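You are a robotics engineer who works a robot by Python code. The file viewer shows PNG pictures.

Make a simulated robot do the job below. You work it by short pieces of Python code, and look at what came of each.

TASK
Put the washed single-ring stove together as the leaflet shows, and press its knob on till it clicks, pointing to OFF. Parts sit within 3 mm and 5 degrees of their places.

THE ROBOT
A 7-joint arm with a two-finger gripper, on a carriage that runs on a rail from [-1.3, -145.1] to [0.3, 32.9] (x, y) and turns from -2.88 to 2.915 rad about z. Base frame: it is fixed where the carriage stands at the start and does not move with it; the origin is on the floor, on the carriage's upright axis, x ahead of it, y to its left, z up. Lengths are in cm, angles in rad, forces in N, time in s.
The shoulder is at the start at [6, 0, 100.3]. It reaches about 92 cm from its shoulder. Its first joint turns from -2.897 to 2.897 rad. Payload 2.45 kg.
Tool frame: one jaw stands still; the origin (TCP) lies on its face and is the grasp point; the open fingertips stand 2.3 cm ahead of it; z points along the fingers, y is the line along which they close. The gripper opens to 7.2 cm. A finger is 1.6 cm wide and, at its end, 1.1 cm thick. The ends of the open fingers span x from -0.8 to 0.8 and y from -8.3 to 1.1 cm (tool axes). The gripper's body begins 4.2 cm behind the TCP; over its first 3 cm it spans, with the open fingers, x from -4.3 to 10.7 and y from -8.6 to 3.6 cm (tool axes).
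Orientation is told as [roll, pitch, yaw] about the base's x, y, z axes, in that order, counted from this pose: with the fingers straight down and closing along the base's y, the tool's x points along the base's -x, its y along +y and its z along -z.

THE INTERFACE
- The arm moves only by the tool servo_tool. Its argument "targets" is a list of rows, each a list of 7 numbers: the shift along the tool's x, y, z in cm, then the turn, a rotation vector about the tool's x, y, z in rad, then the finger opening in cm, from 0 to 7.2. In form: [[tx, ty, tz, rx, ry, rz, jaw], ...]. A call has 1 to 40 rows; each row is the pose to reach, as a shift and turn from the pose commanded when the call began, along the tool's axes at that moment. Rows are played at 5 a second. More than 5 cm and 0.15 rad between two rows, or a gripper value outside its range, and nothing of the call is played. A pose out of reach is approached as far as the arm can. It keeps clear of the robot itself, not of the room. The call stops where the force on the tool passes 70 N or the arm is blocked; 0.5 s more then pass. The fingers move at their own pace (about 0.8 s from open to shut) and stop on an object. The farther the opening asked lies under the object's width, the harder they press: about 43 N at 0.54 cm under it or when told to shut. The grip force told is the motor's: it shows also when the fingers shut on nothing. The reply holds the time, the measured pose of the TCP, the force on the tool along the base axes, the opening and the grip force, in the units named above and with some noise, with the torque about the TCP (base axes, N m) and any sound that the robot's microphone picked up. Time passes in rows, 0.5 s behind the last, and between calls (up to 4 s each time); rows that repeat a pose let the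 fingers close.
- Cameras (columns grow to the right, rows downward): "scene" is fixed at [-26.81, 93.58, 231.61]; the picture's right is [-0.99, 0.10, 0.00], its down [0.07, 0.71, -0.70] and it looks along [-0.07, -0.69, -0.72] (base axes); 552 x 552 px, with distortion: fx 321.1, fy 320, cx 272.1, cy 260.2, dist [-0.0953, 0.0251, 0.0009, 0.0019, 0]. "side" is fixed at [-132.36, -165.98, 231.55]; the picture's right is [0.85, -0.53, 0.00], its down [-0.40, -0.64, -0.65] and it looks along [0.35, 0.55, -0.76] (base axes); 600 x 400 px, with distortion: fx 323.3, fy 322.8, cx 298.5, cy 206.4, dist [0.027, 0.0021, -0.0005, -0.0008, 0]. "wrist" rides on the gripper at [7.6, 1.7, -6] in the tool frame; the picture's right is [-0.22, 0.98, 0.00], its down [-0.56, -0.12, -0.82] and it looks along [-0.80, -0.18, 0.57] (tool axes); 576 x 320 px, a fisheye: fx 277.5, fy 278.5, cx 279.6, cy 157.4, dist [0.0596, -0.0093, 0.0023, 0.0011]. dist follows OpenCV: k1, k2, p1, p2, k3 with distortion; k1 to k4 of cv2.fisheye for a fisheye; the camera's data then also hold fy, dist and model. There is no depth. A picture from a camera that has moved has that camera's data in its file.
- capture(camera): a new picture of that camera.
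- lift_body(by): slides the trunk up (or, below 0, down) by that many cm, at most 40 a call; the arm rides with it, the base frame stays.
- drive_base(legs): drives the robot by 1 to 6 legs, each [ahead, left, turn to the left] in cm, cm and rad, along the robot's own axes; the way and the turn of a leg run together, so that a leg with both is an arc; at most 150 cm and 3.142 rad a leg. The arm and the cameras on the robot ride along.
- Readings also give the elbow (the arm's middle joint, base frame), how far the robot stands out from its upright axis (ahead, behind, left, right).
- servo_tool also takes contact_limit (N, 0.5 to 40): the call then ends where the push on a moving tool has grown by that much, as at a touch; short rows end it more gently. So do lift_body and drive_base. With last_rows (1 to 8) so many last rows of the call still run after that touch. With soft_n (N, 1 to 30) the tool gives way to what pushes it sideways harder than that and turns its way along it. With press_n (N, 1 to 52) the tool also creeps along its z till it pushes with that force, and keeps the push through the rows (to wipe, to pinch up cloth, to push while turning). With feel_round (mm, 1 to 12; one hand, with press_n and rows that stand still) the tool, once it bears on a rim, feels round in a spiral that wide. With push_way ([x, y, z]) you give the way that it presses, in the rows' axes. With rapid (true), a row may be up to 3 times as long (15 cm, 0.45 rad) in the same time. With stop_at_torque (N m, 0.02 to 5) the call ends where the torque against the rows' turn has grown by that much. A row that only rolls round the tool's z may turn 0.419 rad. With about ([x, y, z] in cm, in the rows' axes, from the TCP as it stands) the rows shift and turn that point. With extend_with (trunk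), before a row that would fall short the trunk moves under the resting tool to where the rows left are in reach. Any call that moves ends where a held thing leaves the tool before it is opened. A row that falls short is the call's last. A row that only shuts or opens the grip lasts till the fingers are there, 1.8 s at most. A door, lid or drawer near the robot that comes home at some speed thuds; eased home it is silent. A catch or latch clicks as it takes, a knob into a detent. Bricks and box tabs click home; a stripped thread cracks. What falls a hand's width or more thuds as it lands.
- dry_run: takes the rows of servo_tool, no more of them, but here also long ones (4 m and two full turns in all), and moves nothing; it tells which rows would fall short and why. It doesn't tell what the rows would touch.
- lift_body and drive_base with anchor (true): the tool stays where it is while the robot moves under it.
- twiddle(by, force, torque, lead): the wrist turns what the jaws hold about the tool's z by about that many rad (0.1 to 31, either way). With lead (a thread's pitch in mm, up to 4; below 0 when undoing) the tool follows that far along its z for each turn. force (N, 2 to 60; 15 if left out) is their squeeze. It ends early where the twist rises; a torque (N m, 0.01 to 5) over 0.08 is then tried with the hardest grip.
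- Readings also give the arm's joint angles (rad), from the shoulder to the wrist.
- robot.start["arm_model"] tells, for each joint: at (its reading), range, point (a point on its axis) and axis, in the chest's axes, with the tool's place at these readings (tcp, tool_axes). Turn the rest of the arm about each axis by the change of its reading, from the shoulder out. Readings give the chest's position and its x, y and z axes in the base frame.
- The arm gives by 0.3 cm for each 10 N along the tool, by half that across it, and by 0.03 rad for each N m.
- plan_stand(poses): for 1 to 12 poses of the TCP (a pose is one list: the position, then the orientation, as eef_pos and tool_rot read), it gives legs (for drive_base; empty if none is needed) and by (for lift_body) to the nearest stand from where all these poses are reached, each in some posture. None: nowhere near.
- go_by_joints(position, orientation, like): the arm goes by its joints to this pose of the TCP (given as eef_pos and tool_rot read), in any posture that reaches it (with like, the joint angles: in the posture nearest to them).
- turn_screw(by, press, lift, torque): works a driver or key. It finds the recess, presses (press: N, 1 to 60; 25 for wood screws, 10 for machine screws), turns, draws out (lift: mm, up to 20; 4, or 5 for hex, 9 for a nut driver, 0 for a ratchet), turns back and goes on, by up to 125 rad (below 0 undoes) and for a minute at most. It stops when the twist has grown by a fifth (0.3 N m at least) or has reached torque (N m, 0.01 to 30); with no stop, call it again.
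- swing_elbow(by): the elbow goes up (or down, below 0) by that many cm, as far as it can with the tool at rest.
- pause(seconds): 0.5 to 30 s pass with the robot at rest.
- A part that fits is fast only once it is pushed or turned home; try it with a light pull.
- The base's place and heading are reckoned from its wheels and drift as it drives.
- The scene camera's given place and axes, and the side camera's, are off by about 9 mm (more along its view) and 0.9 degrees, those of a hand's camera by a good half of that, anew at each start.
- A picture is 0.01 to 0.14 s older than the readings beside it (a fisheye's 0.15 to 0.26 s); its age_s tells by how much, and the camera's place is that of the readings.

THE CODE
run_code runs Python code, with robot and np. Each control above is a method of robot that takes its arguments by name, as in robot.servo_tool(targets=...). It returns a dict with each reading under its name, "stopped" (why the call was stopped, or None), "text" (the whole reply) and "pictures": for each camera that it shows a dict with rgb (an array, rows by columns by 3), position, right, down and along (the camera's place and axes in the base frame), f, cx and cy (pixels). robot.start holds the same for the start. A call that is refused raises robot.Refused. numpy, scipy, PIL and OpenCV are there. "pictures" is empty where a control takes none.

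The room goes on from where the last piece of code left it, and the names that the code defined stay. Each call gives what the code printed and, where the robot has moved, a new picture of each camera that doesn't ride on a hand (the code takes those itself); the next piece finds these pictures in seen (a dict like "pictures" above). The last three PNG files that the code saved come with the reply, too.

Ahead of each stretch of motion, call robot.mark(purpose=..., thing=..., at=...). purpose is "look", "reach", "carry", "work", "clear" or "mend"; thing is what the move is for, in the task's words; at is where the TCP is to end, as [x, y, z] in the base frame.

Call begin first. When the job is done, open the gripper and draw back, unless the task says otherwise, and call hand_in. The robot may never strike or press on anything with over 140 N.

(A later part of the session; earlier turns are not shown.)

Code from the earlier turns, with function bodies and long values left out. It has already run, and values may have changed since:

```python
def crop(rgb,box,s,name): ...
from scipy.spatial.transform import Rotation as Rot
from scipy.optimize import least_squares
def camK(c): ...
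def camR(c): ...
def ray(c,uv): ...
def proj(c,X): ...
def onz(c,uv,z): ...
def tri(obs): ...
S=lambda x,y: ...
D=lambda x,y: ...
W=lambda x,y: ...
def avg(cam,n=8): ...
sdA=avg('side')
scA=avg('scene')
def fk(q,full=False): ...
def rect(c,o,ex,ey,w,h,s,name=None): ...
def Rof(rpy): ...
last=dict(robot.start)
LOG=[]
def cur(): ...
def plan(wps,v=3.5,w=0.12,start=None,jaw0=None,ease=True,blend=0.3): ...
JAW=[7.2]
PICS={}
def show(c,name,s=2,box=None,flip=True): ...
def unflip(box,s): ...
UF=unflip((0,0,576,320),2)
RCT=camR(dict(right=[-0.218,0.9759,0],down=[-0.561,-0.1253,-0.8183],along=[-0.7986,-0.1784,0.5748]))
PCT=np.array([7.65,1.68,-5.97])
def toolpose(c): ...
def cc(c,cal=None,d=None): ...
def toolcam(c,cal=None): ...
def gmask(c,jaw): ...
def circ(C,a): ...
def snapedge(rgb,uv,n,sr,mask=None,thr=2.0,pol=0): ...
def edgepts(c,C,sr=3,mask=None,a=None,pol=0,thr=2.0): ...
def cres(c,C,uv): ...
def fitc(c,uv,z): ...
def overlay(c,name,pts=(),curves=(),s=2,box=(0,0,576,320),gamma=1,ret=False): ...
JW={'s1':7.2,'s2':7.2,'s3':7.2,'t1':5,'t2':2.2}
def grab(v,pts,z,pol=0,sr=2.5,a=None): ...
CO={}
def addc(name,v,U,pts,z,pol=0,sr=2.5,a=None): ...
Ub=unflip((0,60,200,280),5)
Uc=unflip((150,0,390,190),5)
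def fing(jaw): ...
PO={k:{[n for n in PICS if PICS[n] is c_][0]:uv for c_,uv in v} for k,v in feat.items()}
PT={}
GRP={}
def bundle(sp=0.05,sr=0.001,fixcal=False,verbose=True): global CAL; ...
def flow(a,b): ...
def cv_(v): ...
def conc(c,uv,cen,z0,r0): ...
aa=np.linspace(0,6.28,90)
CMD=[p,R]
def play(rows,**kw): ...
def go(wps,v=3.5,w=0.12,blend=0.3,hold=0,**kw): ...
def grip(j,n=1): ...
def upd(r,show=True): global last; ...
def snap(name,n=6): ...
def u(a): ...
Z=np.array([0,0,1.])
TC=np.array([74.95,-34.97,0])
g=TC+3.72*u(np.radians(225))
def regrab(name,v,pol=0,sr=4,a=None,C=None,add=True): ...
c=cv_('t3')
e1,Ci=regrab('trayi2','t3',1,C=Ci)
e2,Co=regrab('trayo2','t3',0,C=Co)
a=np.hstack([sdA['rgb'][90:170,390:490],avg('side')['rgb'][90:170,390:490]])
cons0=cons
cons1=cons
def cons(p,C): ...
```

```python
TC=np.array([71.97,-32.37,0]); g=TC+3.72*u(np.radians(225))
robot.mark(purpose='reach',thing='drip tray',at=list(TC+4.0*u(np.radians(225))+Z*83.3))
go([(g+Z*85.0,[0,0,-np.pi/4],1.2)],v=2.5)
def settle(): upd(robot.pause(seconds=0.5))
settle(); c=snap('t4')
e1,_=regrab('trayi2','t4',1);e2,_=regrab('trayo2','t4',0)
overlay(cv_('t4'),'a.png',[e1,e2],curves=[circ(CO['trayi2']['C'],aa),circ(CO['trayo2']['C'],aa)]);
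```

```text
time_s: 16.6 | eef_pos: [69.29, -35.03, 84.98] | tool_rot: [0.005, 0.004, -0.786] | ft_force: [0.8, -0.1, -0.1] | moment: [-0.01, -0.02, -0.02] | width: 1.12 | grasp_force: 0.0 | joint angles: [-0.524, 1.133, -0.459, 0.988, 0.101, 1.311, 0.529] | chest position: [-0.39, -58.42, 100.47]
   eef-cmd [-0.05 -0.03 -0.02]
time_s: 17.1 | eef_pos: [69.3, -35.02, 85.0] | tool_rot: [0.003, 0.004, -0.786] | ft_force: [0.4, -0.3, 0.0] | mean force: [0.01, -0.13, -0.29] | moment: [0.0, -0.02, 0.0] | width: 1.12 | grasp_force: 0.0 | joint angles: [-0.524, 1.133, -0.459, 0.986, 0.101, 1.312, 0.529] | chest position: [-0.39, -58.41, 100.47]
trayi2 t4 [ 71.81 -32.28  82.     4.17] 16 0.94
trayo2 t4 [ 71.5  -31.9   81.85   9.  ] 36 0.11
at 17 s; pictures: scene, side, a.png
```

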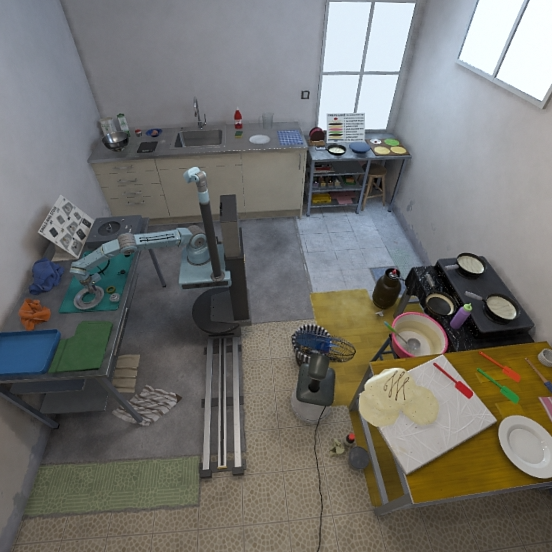

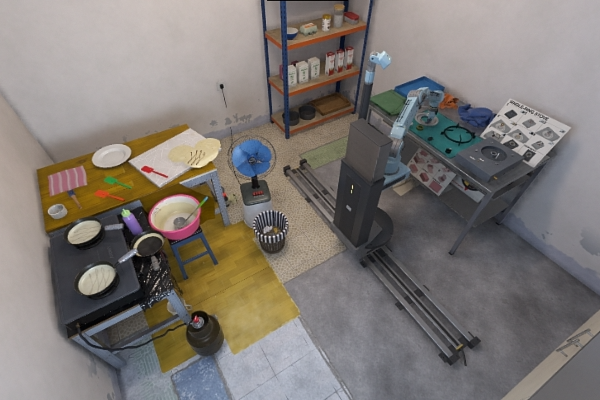

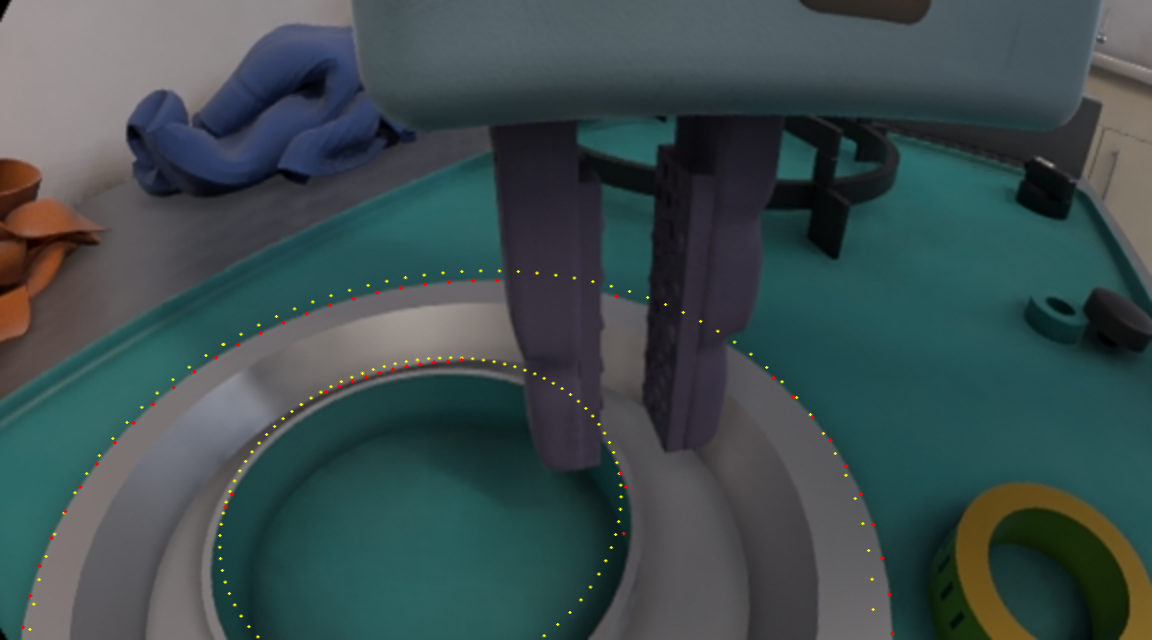

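```python
for k in('trayi2','trayo2'): CO[k]['o'].pop('t4')
e1,Ci=regrab('trayi3','t4',1,C=[71.5,-31.9,82,4.16]);e2,Co=regrab('trayo3','t4',0,C=[71.5,-31.9,81.85,9])
TC=np.r_[(Ci[:2]+Co[:2])/2,0]; d=u(np.radians(225))
go([(TC+3.75*d+Z*84.7,[0,0,-np.pi/4],1.2)],v=1)
snap('t5'); _,C5=regrab('trayo3','t5',0,add=False)
if np.linalg.norm(C5[:2]-TC[:2])<0.3:
    r=go([(TC+3.8*d+Z*83.9,[0,0,-np.pi/4],1.2),(TC+4.02*d+Z*83.3,[0,0,-np.pi/4],1.2)],v=0.7,contact_limit=5)
    if not r['stopped']:
        grip(0,2); snap('t6'); e1,_=regrab('trayi3','t6',1,add=False); e2,_=regrab('trayo3','t6',0,add=False)
        overlay(cv_('t6'),'a.png',[e1,e2]);
```

```text
trayi3 t4 [ 71.49 -31.88  82.     4.18] 42 0.11
trayo3 t4 [ 71.5  -31.9   81.85   9.  ] 36 0.11
time_s: 17.7 | eef_pos: [68.82, -34.7, 84.77] | tool_rot: [0.003, 0.005, -0.786] | ft_force: [0.2, 1.1, -0.4] | moment: [0.0, -0.01, -0.03] | width: 1.12 | grasp_force: 0.0 | joint angles: [-0.538, 1.127, -0.457, 1.009, 0.11, 1.292, 0.539] | chest position: [-0.39, -58.42, 100.47]
   eef-cmd [-0.02 -0.15  0.07]
trayo3 t5 [ 71.39 -31.87  81.85   8.93] 37 0.09
time_s: 19.2 | eef_pos: [68.59, -34.68, 83.33] | tool_rot: [0.003, 0.005, -0.786] | ft_force: [0.3, -0.8, 0.1] | moment: [0.06, 0.02, 0.05] | width: 1.12 | grasp_force: 0.1 | joint angles: [-0.536, 1.14, -0.45, 1.028, 0.127, 1.253, 0.543] | chest position: [-0.39, -58.42, 100.47]
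   eef-cmd [-0.06  0.06  0.03]
time_s: 20.1 | eef_pos: [68.59, -34.68, 83.34] | tool_rot: [0.003, 0.005, -0.786] | ft_force: [-0.2, 0.6, -0.2] | mean force: [-0.08, 0.08, 0.09] | moment: [0.04, 0.03, 0.05] | width: 0.18 | grasp_force: 39.1 | joint angles: [-0.536, 1.14, -0.45, 1.028, 0.127, 1.255, 0.543] | chest position: [-0.39, -58.42, 100.47]
   eef-cmd [-0.06  0.06  0.04]
trayi3 t6 [ 71.91 -32.04  82.     4.21] 55 0.23
trayo3 t6 [ 71.92 -32.06  81.85   9.06] 35 0.1
at 20 s; pictures: scene, side, a.png
```

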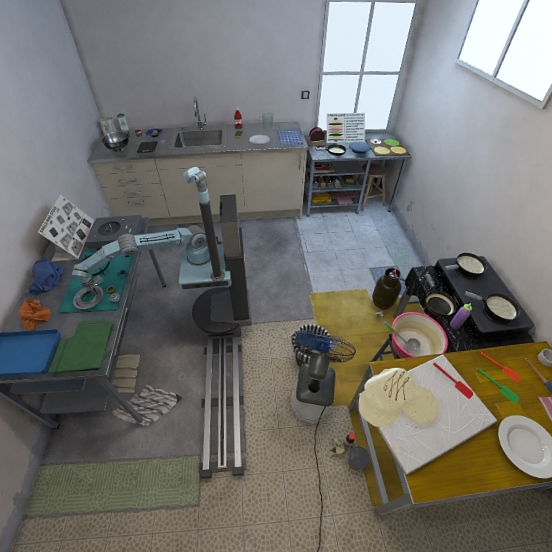

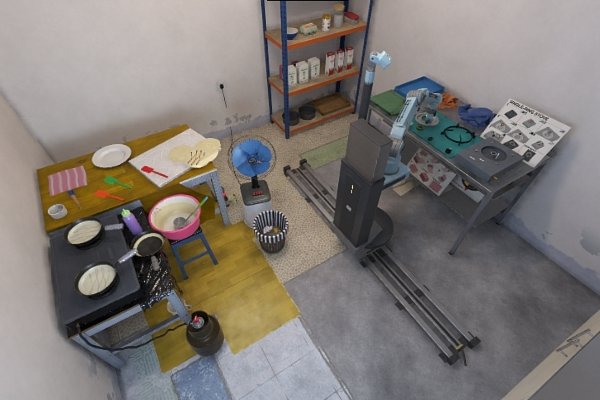

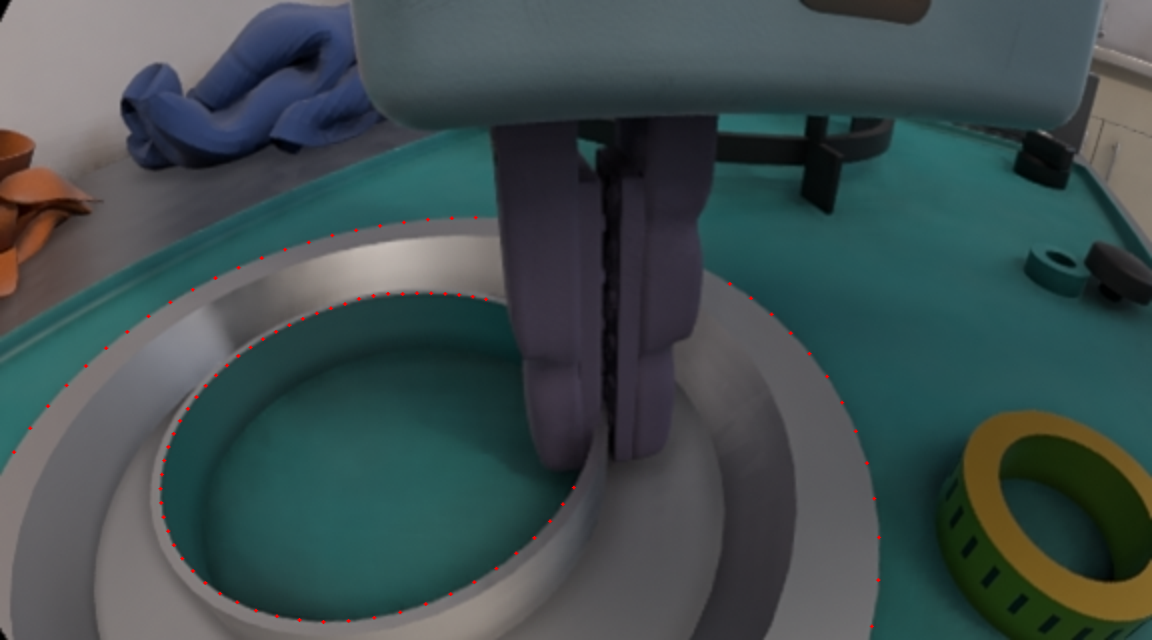

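```python
robot.mark(purpose='carry',thing='drip tray',at=[69.0,-92.6,89])
p=CMD[0].copy(); yw=[0,0,-np.pi/4]
go([([p[0],p[1],92],yw,0),([68.5,-46,94.5],yw,0),([68.8,-75,94.5],yw,0)],v=3.5,blend=.5)
snap('t7')
def drive(dy):
    c0=np.mean([l['chest position'] for l in LOG[-4:]],0); A0=np.array(last['chest axes']).T
    r=upd(robot.drive_base(legs=[[dy*0.009,dy,0]])); A1=np.array(last['chest axes']).T; print(last['chest axes'],last['robot x, y, heading'])
    M=Rot.from_euler('z',np.arctan2(A1[1,0],A1[0,0])-np.arctan2(A0[1,0],A0[0,0])).as_matrix(); c1=np.array(last['chest position']); c1[2]=c0[2]
    CMD[0]=M@(CMD[0]-c0)+c1; CMD[1]=M@CMD[1]; print('eef-cmd',cur()[0]-CMD[0])
if last['width']>0.08 and not last['stopped']:
    drive(-17.5); settle()
c=snap('p1')
overlay(cv_('p1'),'a.png',curves=[circ(CO['sock']['C'],aa[::3]),np.array([PT[k] for k in('ign','nl1','nl2','nr1','nr2','fl1','fl2','fr1','fr2','cFR','cFL')])]);
show(PICS['t7'],'b.png')
```

```text
time_s: 23.9 | eef_pos: [68.72, -75.15, 94.63] | tool_rot: [0.003, 0.005, -0.786] | ft_force: [1.7, -0.6, -0.2] | moment: [-0.04, 0.04, 0.02] | width: 0.18 | grasp_force: 39.4 | joint angles: [0.068, 0.944, -0.45, 1.08, -0.014, 1.421, -0.103] | chest position: [-0.38, -58.43, 100.47]
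   eef-cmd [-0.08 -0.15  0.13]
time_s: 25.5 | eef_pos: [68.66, -92.8, 94.64] | tool_rot: [0.001, 0.006, -0.788] | ft_force: [0.4, -0.1, -0.9] | moment: [-0.02, 0.02, 0.02] | width: 0.18 | grasp_force: 39.2 | joint angles: [0.066, 0.944, -0.452, 1.08, -0.014, 1.419, -0.101] | chest position: [-0.71, -76.2, 100.43]
[[0.9999, 0.0117, 0.0], [-0.0117, 0.9999, 0.0001], [0.0, -0.0001, 1.0]] [-0.56, -76.04, 0.01]
eef-cmd [0.20911104 0.08817248 0.14      ]
time_s: 26.0 | eef_pos: [68.57, -92.92, 94.56] | tool_rot: [0.001, 0.006, -0.788] | ft_force: [-0.2, 0.1, -1.0] | mean force: [0.12, -0.41, -0.66] | moment: [-0.02, 0.04, 0.01] | width: 0.18 | grasp_force: 39.3 | joint angles: [0.066, 0.944, -0.45, 1.08, -0.014, 1.419, -0.101] | chest position: [-0.71, -76.25, 100.43]
at 26 s; pictures: scene, side, a.png, b.png
```

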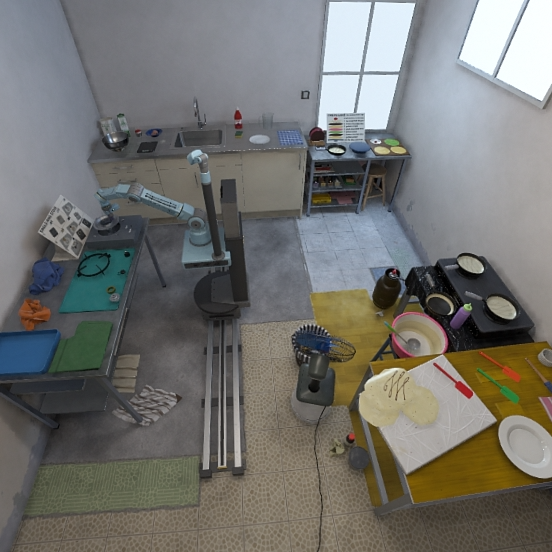

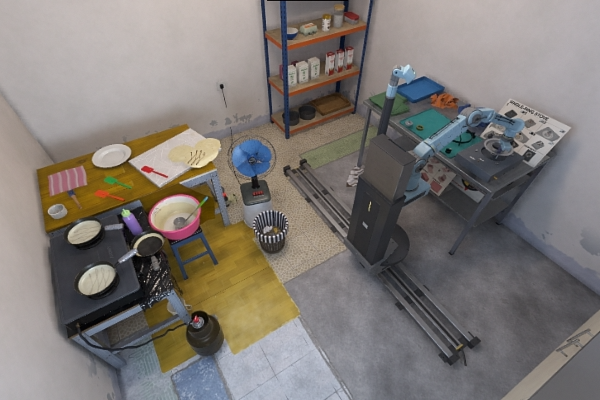

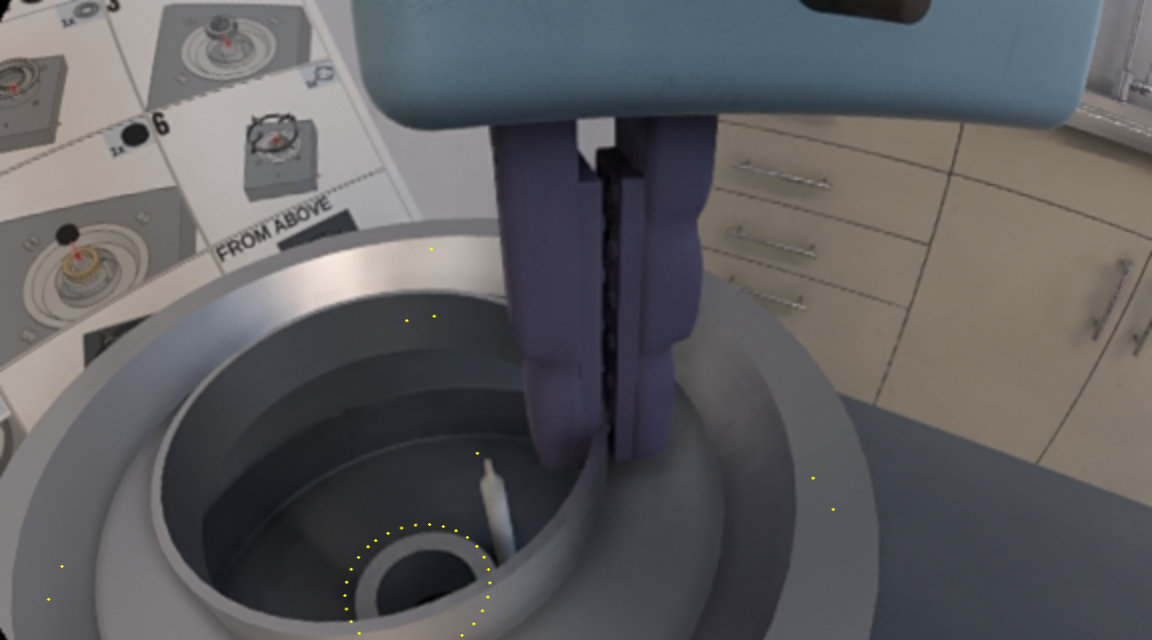

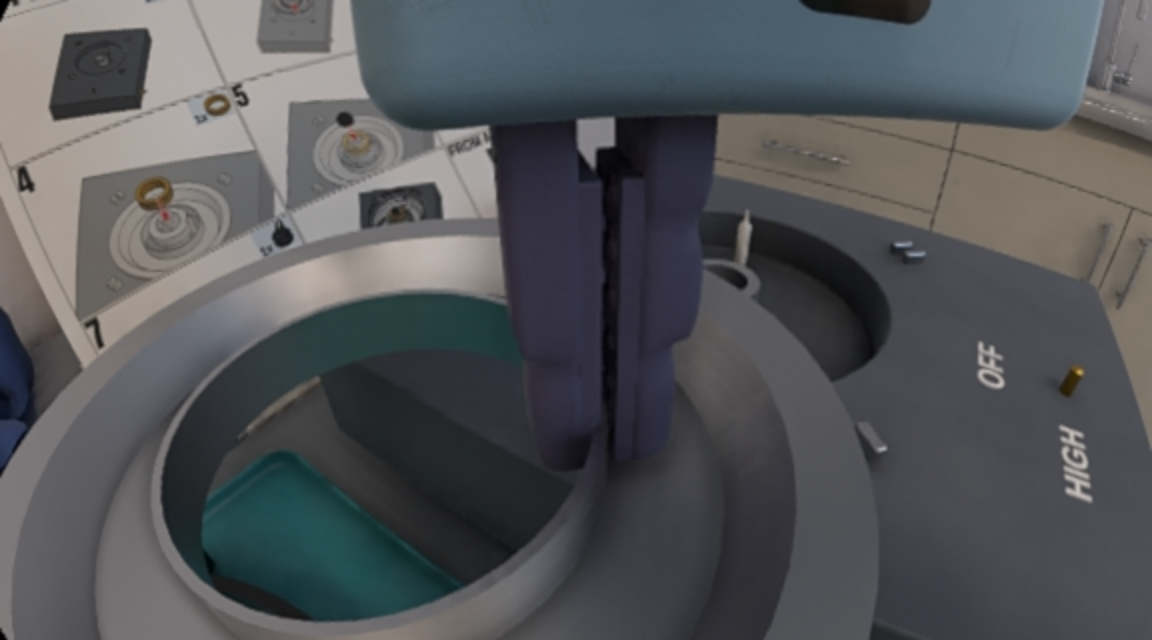

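```python
c=cv_('p1')
Cs=fitc(c,np.array([UF(*p) for p in[(356,605),(372,560),(430,532),(480,545),(497,567)]]),87.34); print(Cs)
e1,_=regrab('sock','p1',-1,sr=2,C=Cs,a=np.arange(-110,50,5.))
Cs=fitc(c,np.array([UF(*p) for p in[(378,610),(390,571),(432,551),(465,561),(477,579)]]),87.34)
e2,_=regrab('socki','p1',1,sr=2,C=Cs,a=np.arange(-120,60,5.))
e3,_=regrab('well','p1',1,sr=4,C=CO['well']['C']+[-.45,0,0,0],a=np.arange(-65,15,3.))
print('ign',onz(c,UF(487,458),89.82))
tc=toolcam(PICS['p1']); 
# tray in tool frame
p6,R6=toolpose(PICS['t6'])
for nm,r_,pol in(('trayi3',4.17,1),('trayo3',9.0,0)):
    C0=np.r_[R6.T@(np.r_[71.91,-32.05,CO[nm]['C'][2]]-p6),r_]
    e=edgepts(tc,C0,3,gmask(tc,.2),None,pol); 
    s=least_squares(lambda x:cres(tc,np.r_[x,r_],e),C0[:3],loss='soft_l1',f_scale=.3); print(nm,C0.round(2),s.x.round(2),len(e),np.median(abs(s.fun)))
overlay(c,'a.png',[e1,e2,e3],s=5,box=(260,0,500,180),gamma=.7); show(PICS['t7'],'b.png',5,(0,50,240,240))
```

```text
[ 71.55941629 -89.84822822  87.34         1.90648313]
sock p1 [ 71.56 -89.81  87.34   1.9 ] 32 0.08
socki p1 [ 71.56 -89.81  87.34   1.33] 36 0.08
well p1 [ 71.44 -89.75  87.35   8.05] 27 0.28
ign [[ 71.58285245 -92.77539374  89.82      ]]
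trayi3 [-0.41  4.21  1.31  4.17] [-0.31  4.17  1.22] 56 0.3161617411239862
trayo3 [-0.42  4.21  1.46  9.  ] [-0.44  4.15  1.42] 35 0.14430150753464346
at 26 s; pictures: a.png, b.png
```

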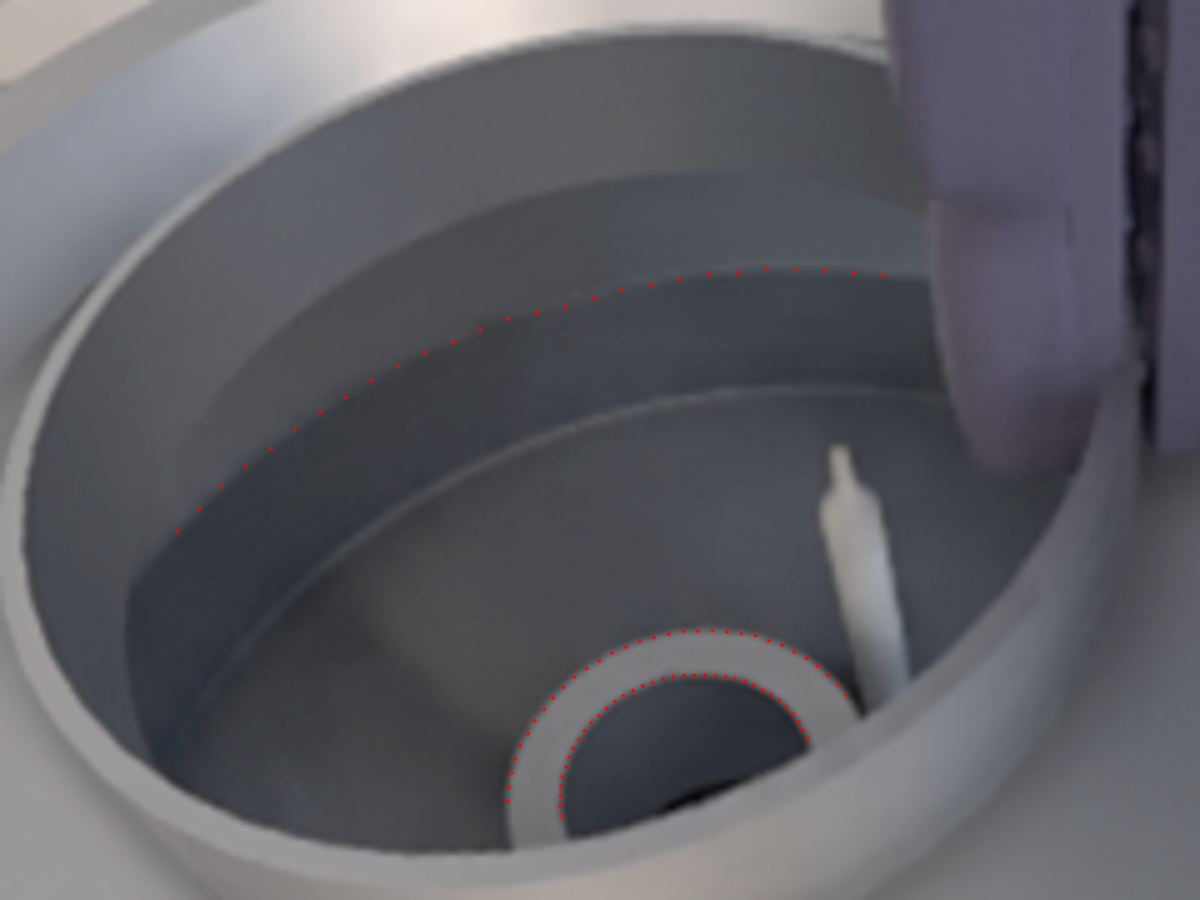

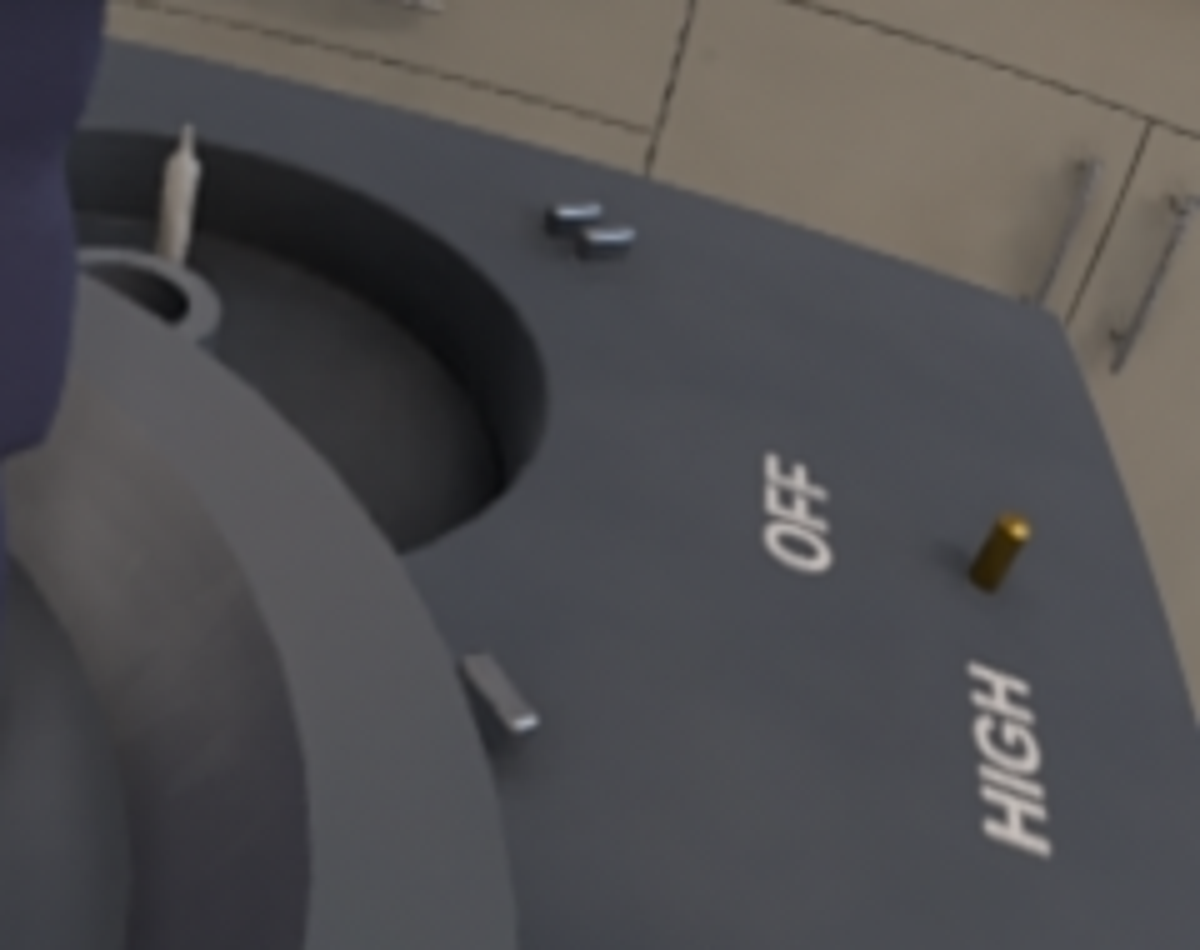

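```python
GRP['p1']='B'
pp,Rp=toolpose(PICS['p1']); print(pp-CMD[0],Rot.from_matrix(Rp@CMD[1].T).as_rotvec())
CMD[0]=pp.copy(); CMD[1]=Rp.copy()
Rt=Rof([0,0,-np.pi/4]); off=np.array([-.42,4.17,1.44]); SC=np.array([71.56,-89.81,87.35])
tp=SC+Z*.15-Rt@off; print(tp)
go([(tp+Z*4.2,Rt,0),(tp+Z*1.0,Rt,0)],v=1.2)
settle(); snap('p2')
e1,_=regrab('sock','p2',-1,sr=4,C=np.r_[SC,1.92]);e2,_=regrab('socki','p2',1,sr=4,C=np.r_[SC,1.32])
pp,Rp=toolpose(PICS['p2']); print('tray',pp+Rp@off); GRP['p2']='B'
overlay(cv_('p2'),'a.png',[e1,e2]);
```

```text
[ 0.0880924  -0.06584887  0.04897646] [0.00442379 0.00264333 0.00052636]
[ 68.31437987 -92.46165043  88.94      ]
time_s: 28.0 | eef_pos: [68.32, -92.36, 90.08] | tool_rot: [0.001, 0.006, -0.788] | ft_force: [0.5, -1.3, -1.3] | moment: [-0.01, 0.02, 0.0] | width: 0.18 | grasp_force: 38.7 | joint angles: [0.059, 0.983, -0.433, 1.145, 0.045, 1.295, -0.07] | chest position: [-0.61, -76.28, 100.36]
   eef-cmd [0.01 0.1  0.14]
time_s: 28.5 | eef_pos: [68.32, -92.36, 90.09] | tool_rot: [0.001, 0.006, -0.788] | ft_force: [-0.2, 0.4, -1.4] | mean force: [0.32, -0.16, -1.03] | moment: [0.0, 0.03, 0.0] | width: 0.18 | grasp_force: 39.2 | joint angles: [0.059, 0.983, -0.433, 1.145, 0.045, 1.295, -0.07] | chest position: [-0.61, -76.28, 100.36]
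sock p2 [ 71.58 -89.73  87.35   1.9 ] 72 0.11
socki p2 [ 71.57 -89.73  87.35   1.33] 72 0.09
tray [ 71.5848973  -89.80587708  88.62307665]
at 29 s; pictures: scene, side, a.png
```

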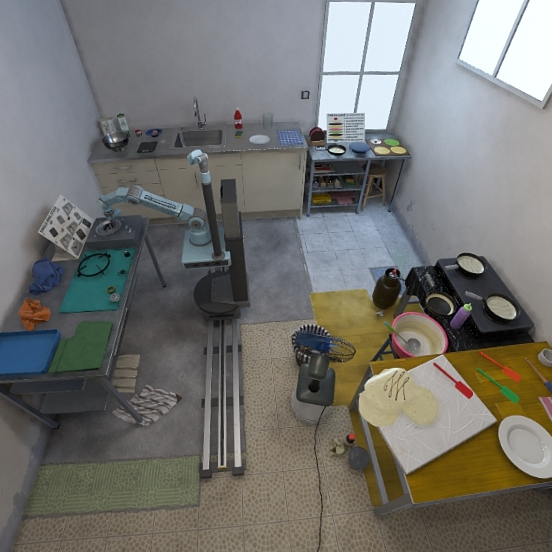

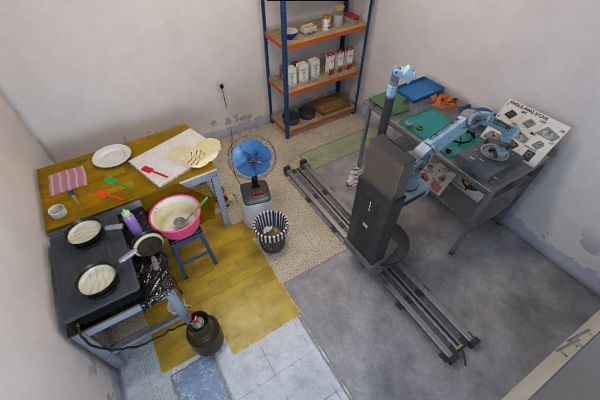

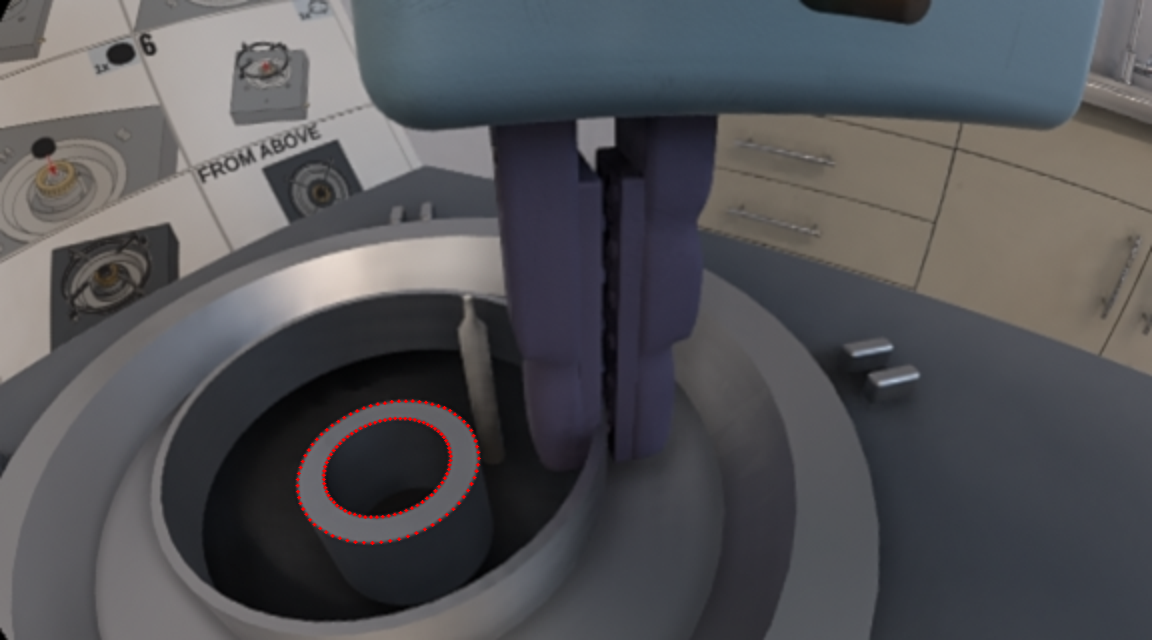

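```python
def lin(d,step,jaw=None,R=None,**kw):
    d=np.array(d,float); n=max(1,int(np.ceil(np.linalg.norm(d)/step))); t=CMD[1].T@d; j=JAW[0] if jaw is None else jaw
    rv=np.zeros(3) if R is None else Rot.from_matrix(CMD[1].T@R).as_rotvec()
    return play([[*map(float,t*(i+1)/n),*map(float,rv*(i+1)/n),j] for i in range(n)],**kw)
lin([0,0.07,-1.45],0.18,contact_limit=4)
snap('p3'); GRP['p3']='B'
e1,_=regrab('sock','p3',-1,sr=4,C=np.r_[SC,1.92],add=False)
pp,Rp=toolpose(PICS['p3']); print('tray',pp+Rp@off)
overlay(cv_('p3'),'a.png',[e1]);
```

```text
time_s: 30.9 | eef_pos: [68.43, -92.48, 89.15] | tool_rot: [0.001, 0.006, -0.788] | ft_force: [0.0, 0.3, 0.8] | moment: [-0.05, 0.01, 0.02] | width: 0.18 | grasp_force: 39.0 | joint angles: [0.059, 0.993, -0.428, 1.159, 0.059, 1.265, -0.063] | chest position: [-0.61, -76.28, 100.36] | stopped in row 9: the force on the tool changed by as much as was asked; the commanded pose now lies on the row's line, as far along as the tool got
STOPPED: stopped in row 9: the force on the tool changed by as much as was asked; the commanded pose now lies on the row's line, as far along as the tool got
   eef-cmd [ 0.02 -0.06  0.16]
sock p3 [ 71.63 -89.77  87.35   1.89] 72 0.09
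tray [ 71.59227929 -89.77957112  87.52553739]
at 31 s; pictures: scene, side, a.png
```

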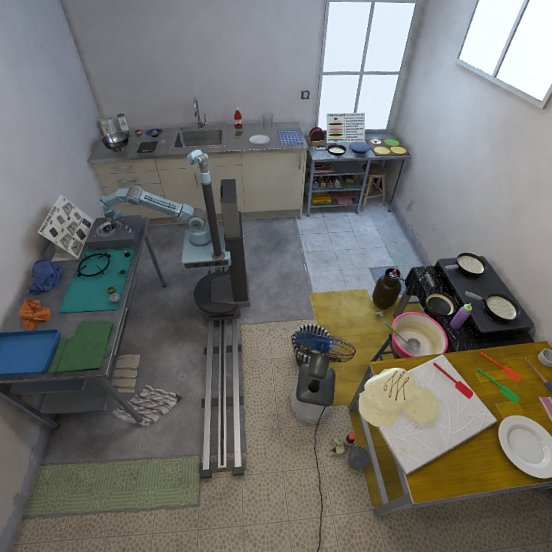

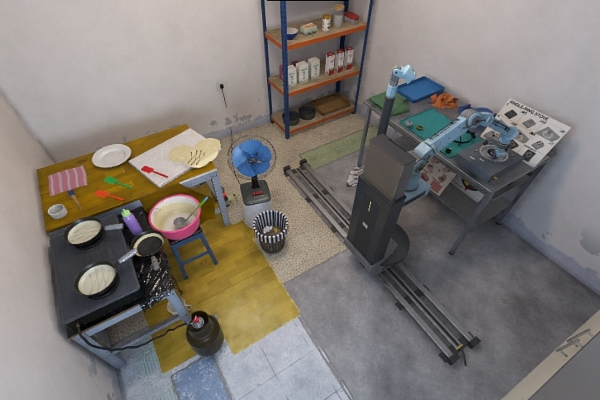

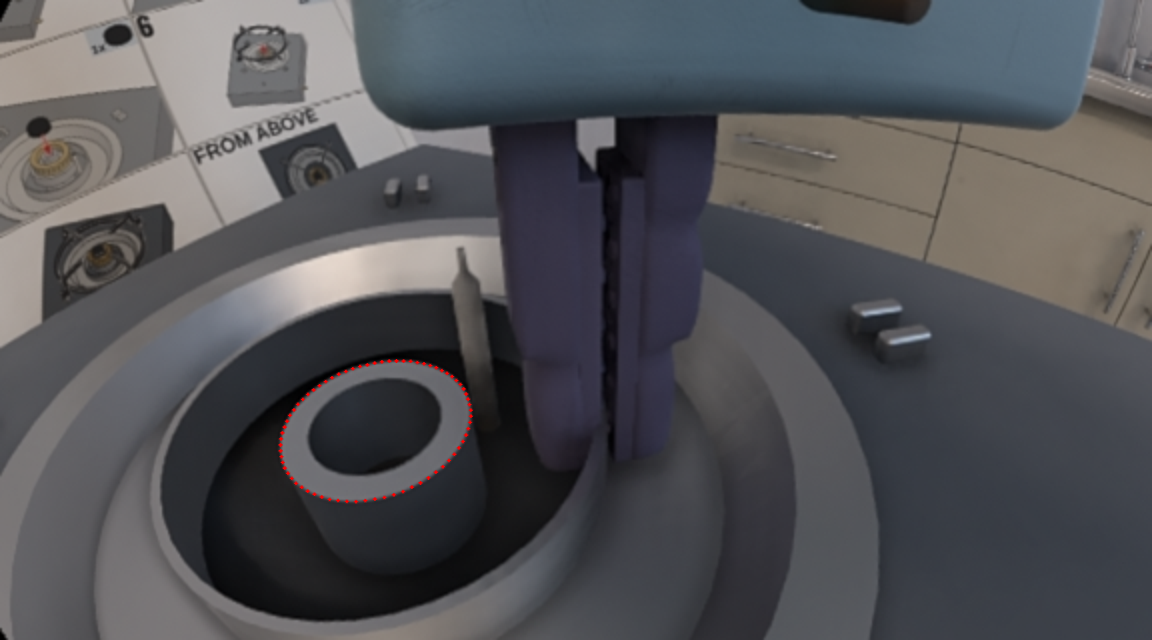

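```python
robot.mark(purpose='clear',thing='drip tray',at=[64,-86,97])
play([[0,0.1,0,0,0,0,1.2],[0,0.25,0,0,0,0,1.2],[0,0.3,-0.1,0,0,0,1.2]])
p=CMD[0].copy()
go([(p+Z*5.5,Rt,1.2),([63,-85.5,97],[0,0,-0.7],3.0)],v=3,blend=.35)
settle(); snap('p4'); GRP['p4']='B'; show(PICS['p4'],'a.png')
e1,Cs=regrab('sock','p4',-1,sr=3,C=np.r_[SC,1.92]);e2,Ct=regrab('trayS','p4',-1,sr=3,C=np.r_[SC+Z*.17,9.0])
if np.linalg.norm(Cs[:2]-Ct[:2])<.25:
    robot.mark(purpose='reach',thing='burner',at=[55,-28,84])
    go([([51.5,-35,94],[0,0,0],7.2)],v=4.5)
    settle(); snap('b1',12); GRP['b1']='B'; show(PICS['b1'],'b.png')
```

```text
time_s: 32.3 | eef_pos: [68.72, -92.28, 89.17] | tool_rot: [-0.003, -0.001, -0.787] | ft_force: [0.4, -0.4, 0.1] | moment: [-0.01, 0.02, 0.01] | width: 1.19 | grasp_force: 0.0 | joint angles: [0.052, 0.998, -0.433, 1.145, 0.052, 1.272, -0.054] | chest position: [-0.61, -76.29, 100.36]
   eef-cmd [ 0.09 -0.07  0.08]
time_s: 34.2 | eef_pos: [62.95, -85.32, 97.0] | tool_rot: [-0.003, -0.006, -0.699] | ft_force: [0.2, 0.0, -0.4] | moment: [0.01, 0.0, -0.01] | width: 2.81 | grasp_force: 0.0 | joint angles: [-0.098, 0.731, -0.445, 1.443, -0.002, 1.222, -0.045] | chest position: [-0.59, -76.28, 100.36]
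   eef-cmd [-0.05  0.18 -0.  ]
time_s: 34.7 | eef_pos: [62.94, -85.34, 97.01] | tool_rot: [-0.003, -0.006, -0.699] | ft_force: [0.5, 0.1, 0.1] | mean force: [0.46, -0.47, -0.06] | moment: [0.01, 0.02, 0.01] | width: 2.81 | grasp_force: 0.1 | joint angles: [-0.096, 0.731, -0.445, 1.442, -0.003, 1.223, -0.045] | chest position: [-0.61, -76.28, 100.36]
sock p4 [ 71.7  -89.85  87.35   1.93] 49 0.12
trayS p4 [ 71.69 -89.84  87.52   9.08] 59 0.12
time_s: 37.9 | eef_pos: [51.43, -34.79, 93.61] | tool_rot: [-0.003, -0.001, 0.003] | ft_force: [-0.5, -0.8, 1.0] | moment: [-0.01, 0.03, 0.01] | width: 7.17 | grasp_force: 0.2 | joint angles: [-0.855, 0.831, -0.248, 1.299, -0.129, 1.218, 0.255] | chest position: [-0.61, -76.3, 100.4]
   eef-cmd [-0.07  0.21 -0.39]
time_s: 38.4 | eef_pos: [51.42, -34.8, 93.6] | tool_rot: [-0.001, -0.001, 0.003] | ft_force: [-0.5, 0.0, 0.1] | mean force: [-0.03, -0.26, -0.21] | moment: [0.03, 0.01, 0.0] | width: 7.17 | grasp_force: 0.0 | joint angles: [-0.855, 0.831, -0.248, 1.3, -0.127, 1.218, 0.255] | chest position: [-0.61, -76.28, 100.39]
at 38 s; pictures: scene, side, a.png, b.png
```

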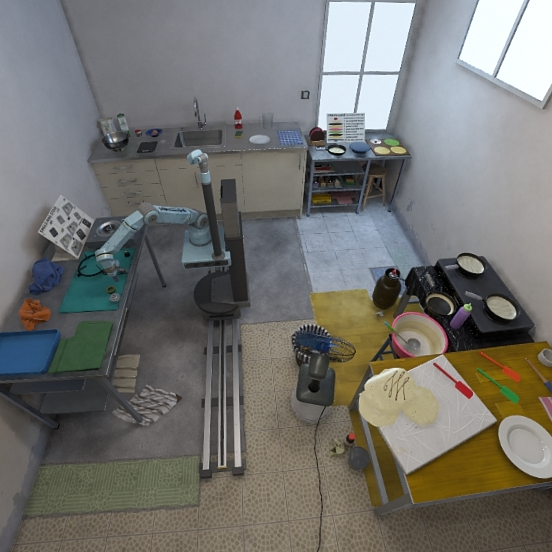

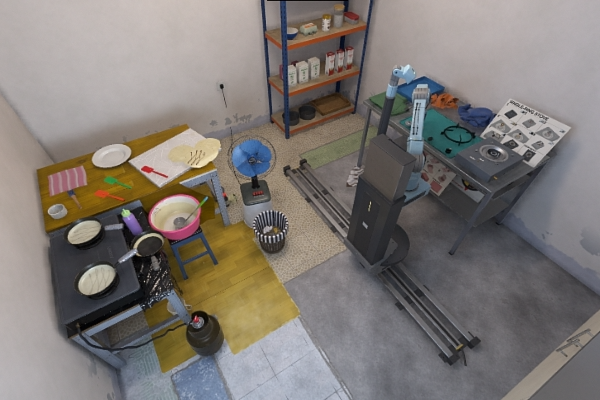

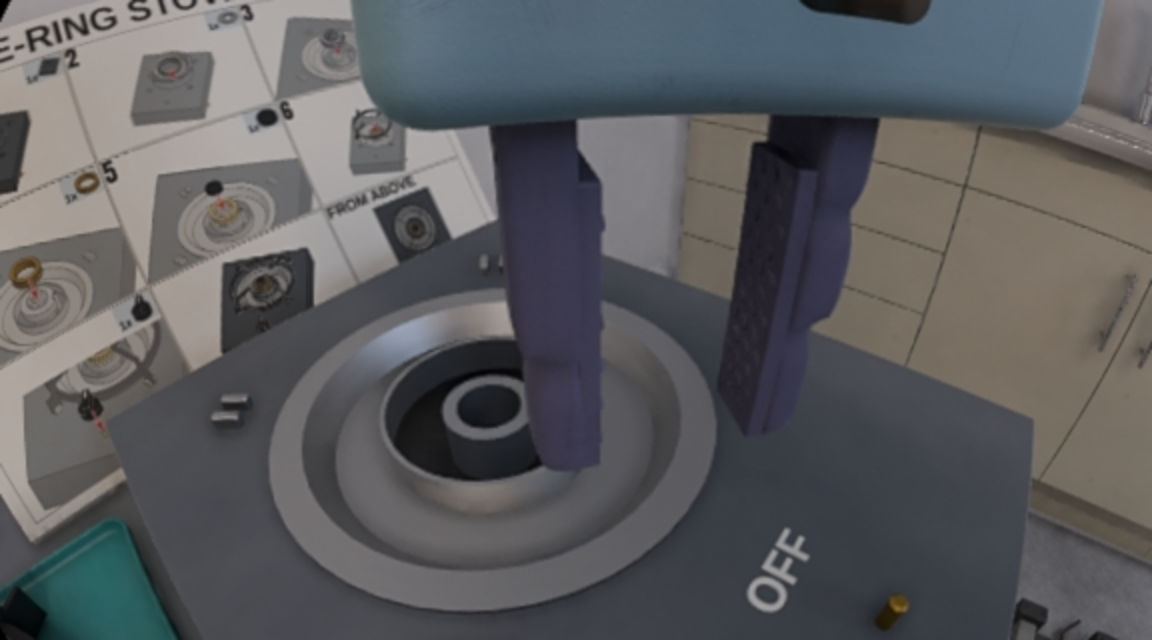

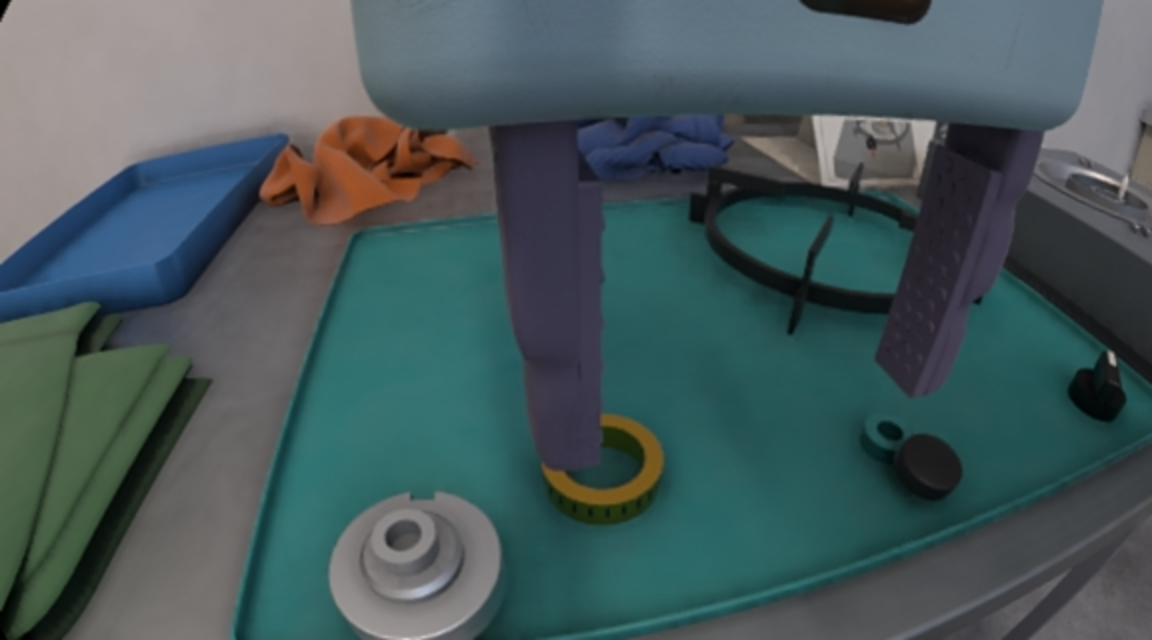

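```python
CMD[1]=Rot.from_rotvec([-.0056,-.008,.002]).as_matrix()@CMD[1]; CMD[0]=toolpose(PICS['b1'])[0]
def play(rows,**kw):
    r=upd(robot.servo_tool(targets=rows,**kw)); JAW[0]=rows[-1][6]
    if r['stopped'] or any(k in kw for k in('press_n','soft_n')):
        c=robot.capture(camera='wrist')['pictures']['wrist']; pm=(toolpose(c)[0]+cur()[0])/2
        Y=np.vstack([np.zeros(6),np.array(rows)[:,:6]]); t=np.linspace(0,len(Y)-1,400); Y=np.array([np.interp(t,np.arange(len(Y)),Y[:,k]) for k in range(6)]).T
        i=np.argmin(np.linalg.norm(CMD[0]+Y[:,:3]@CMD[1].T-pm,axis=1))
        CMD[0]=pm if any(k in kw for k in('press_n','soft_n')) else CMD[0]+CMD[1]@Y[i,:3]; CMD[1]=CMD[1]@Rot.from_rotvec(Y[i,3:]).as_matrix()
    else:
        CMD[0]=CMD[0]+CMD[1]@np.array(rows[-1][:3]); CMD[1]=CMD[1]@Rot.from_rotvec(rows[-1][3:6]).as_matrix()
    print('   eef-cmd',(cur()[0]-CMD[0]).round(2))
    return r
BB=(310,0,430,90); show(PICS['b1'],'a.png',10,BB); show(PICS['b1'],'b.png',5,(0,50,250,260)); show(PICS['p4'],'c.png',4,(40,0,400,200))
```

```text
at 38 s; pictures: a.png, b.png, c.png
```

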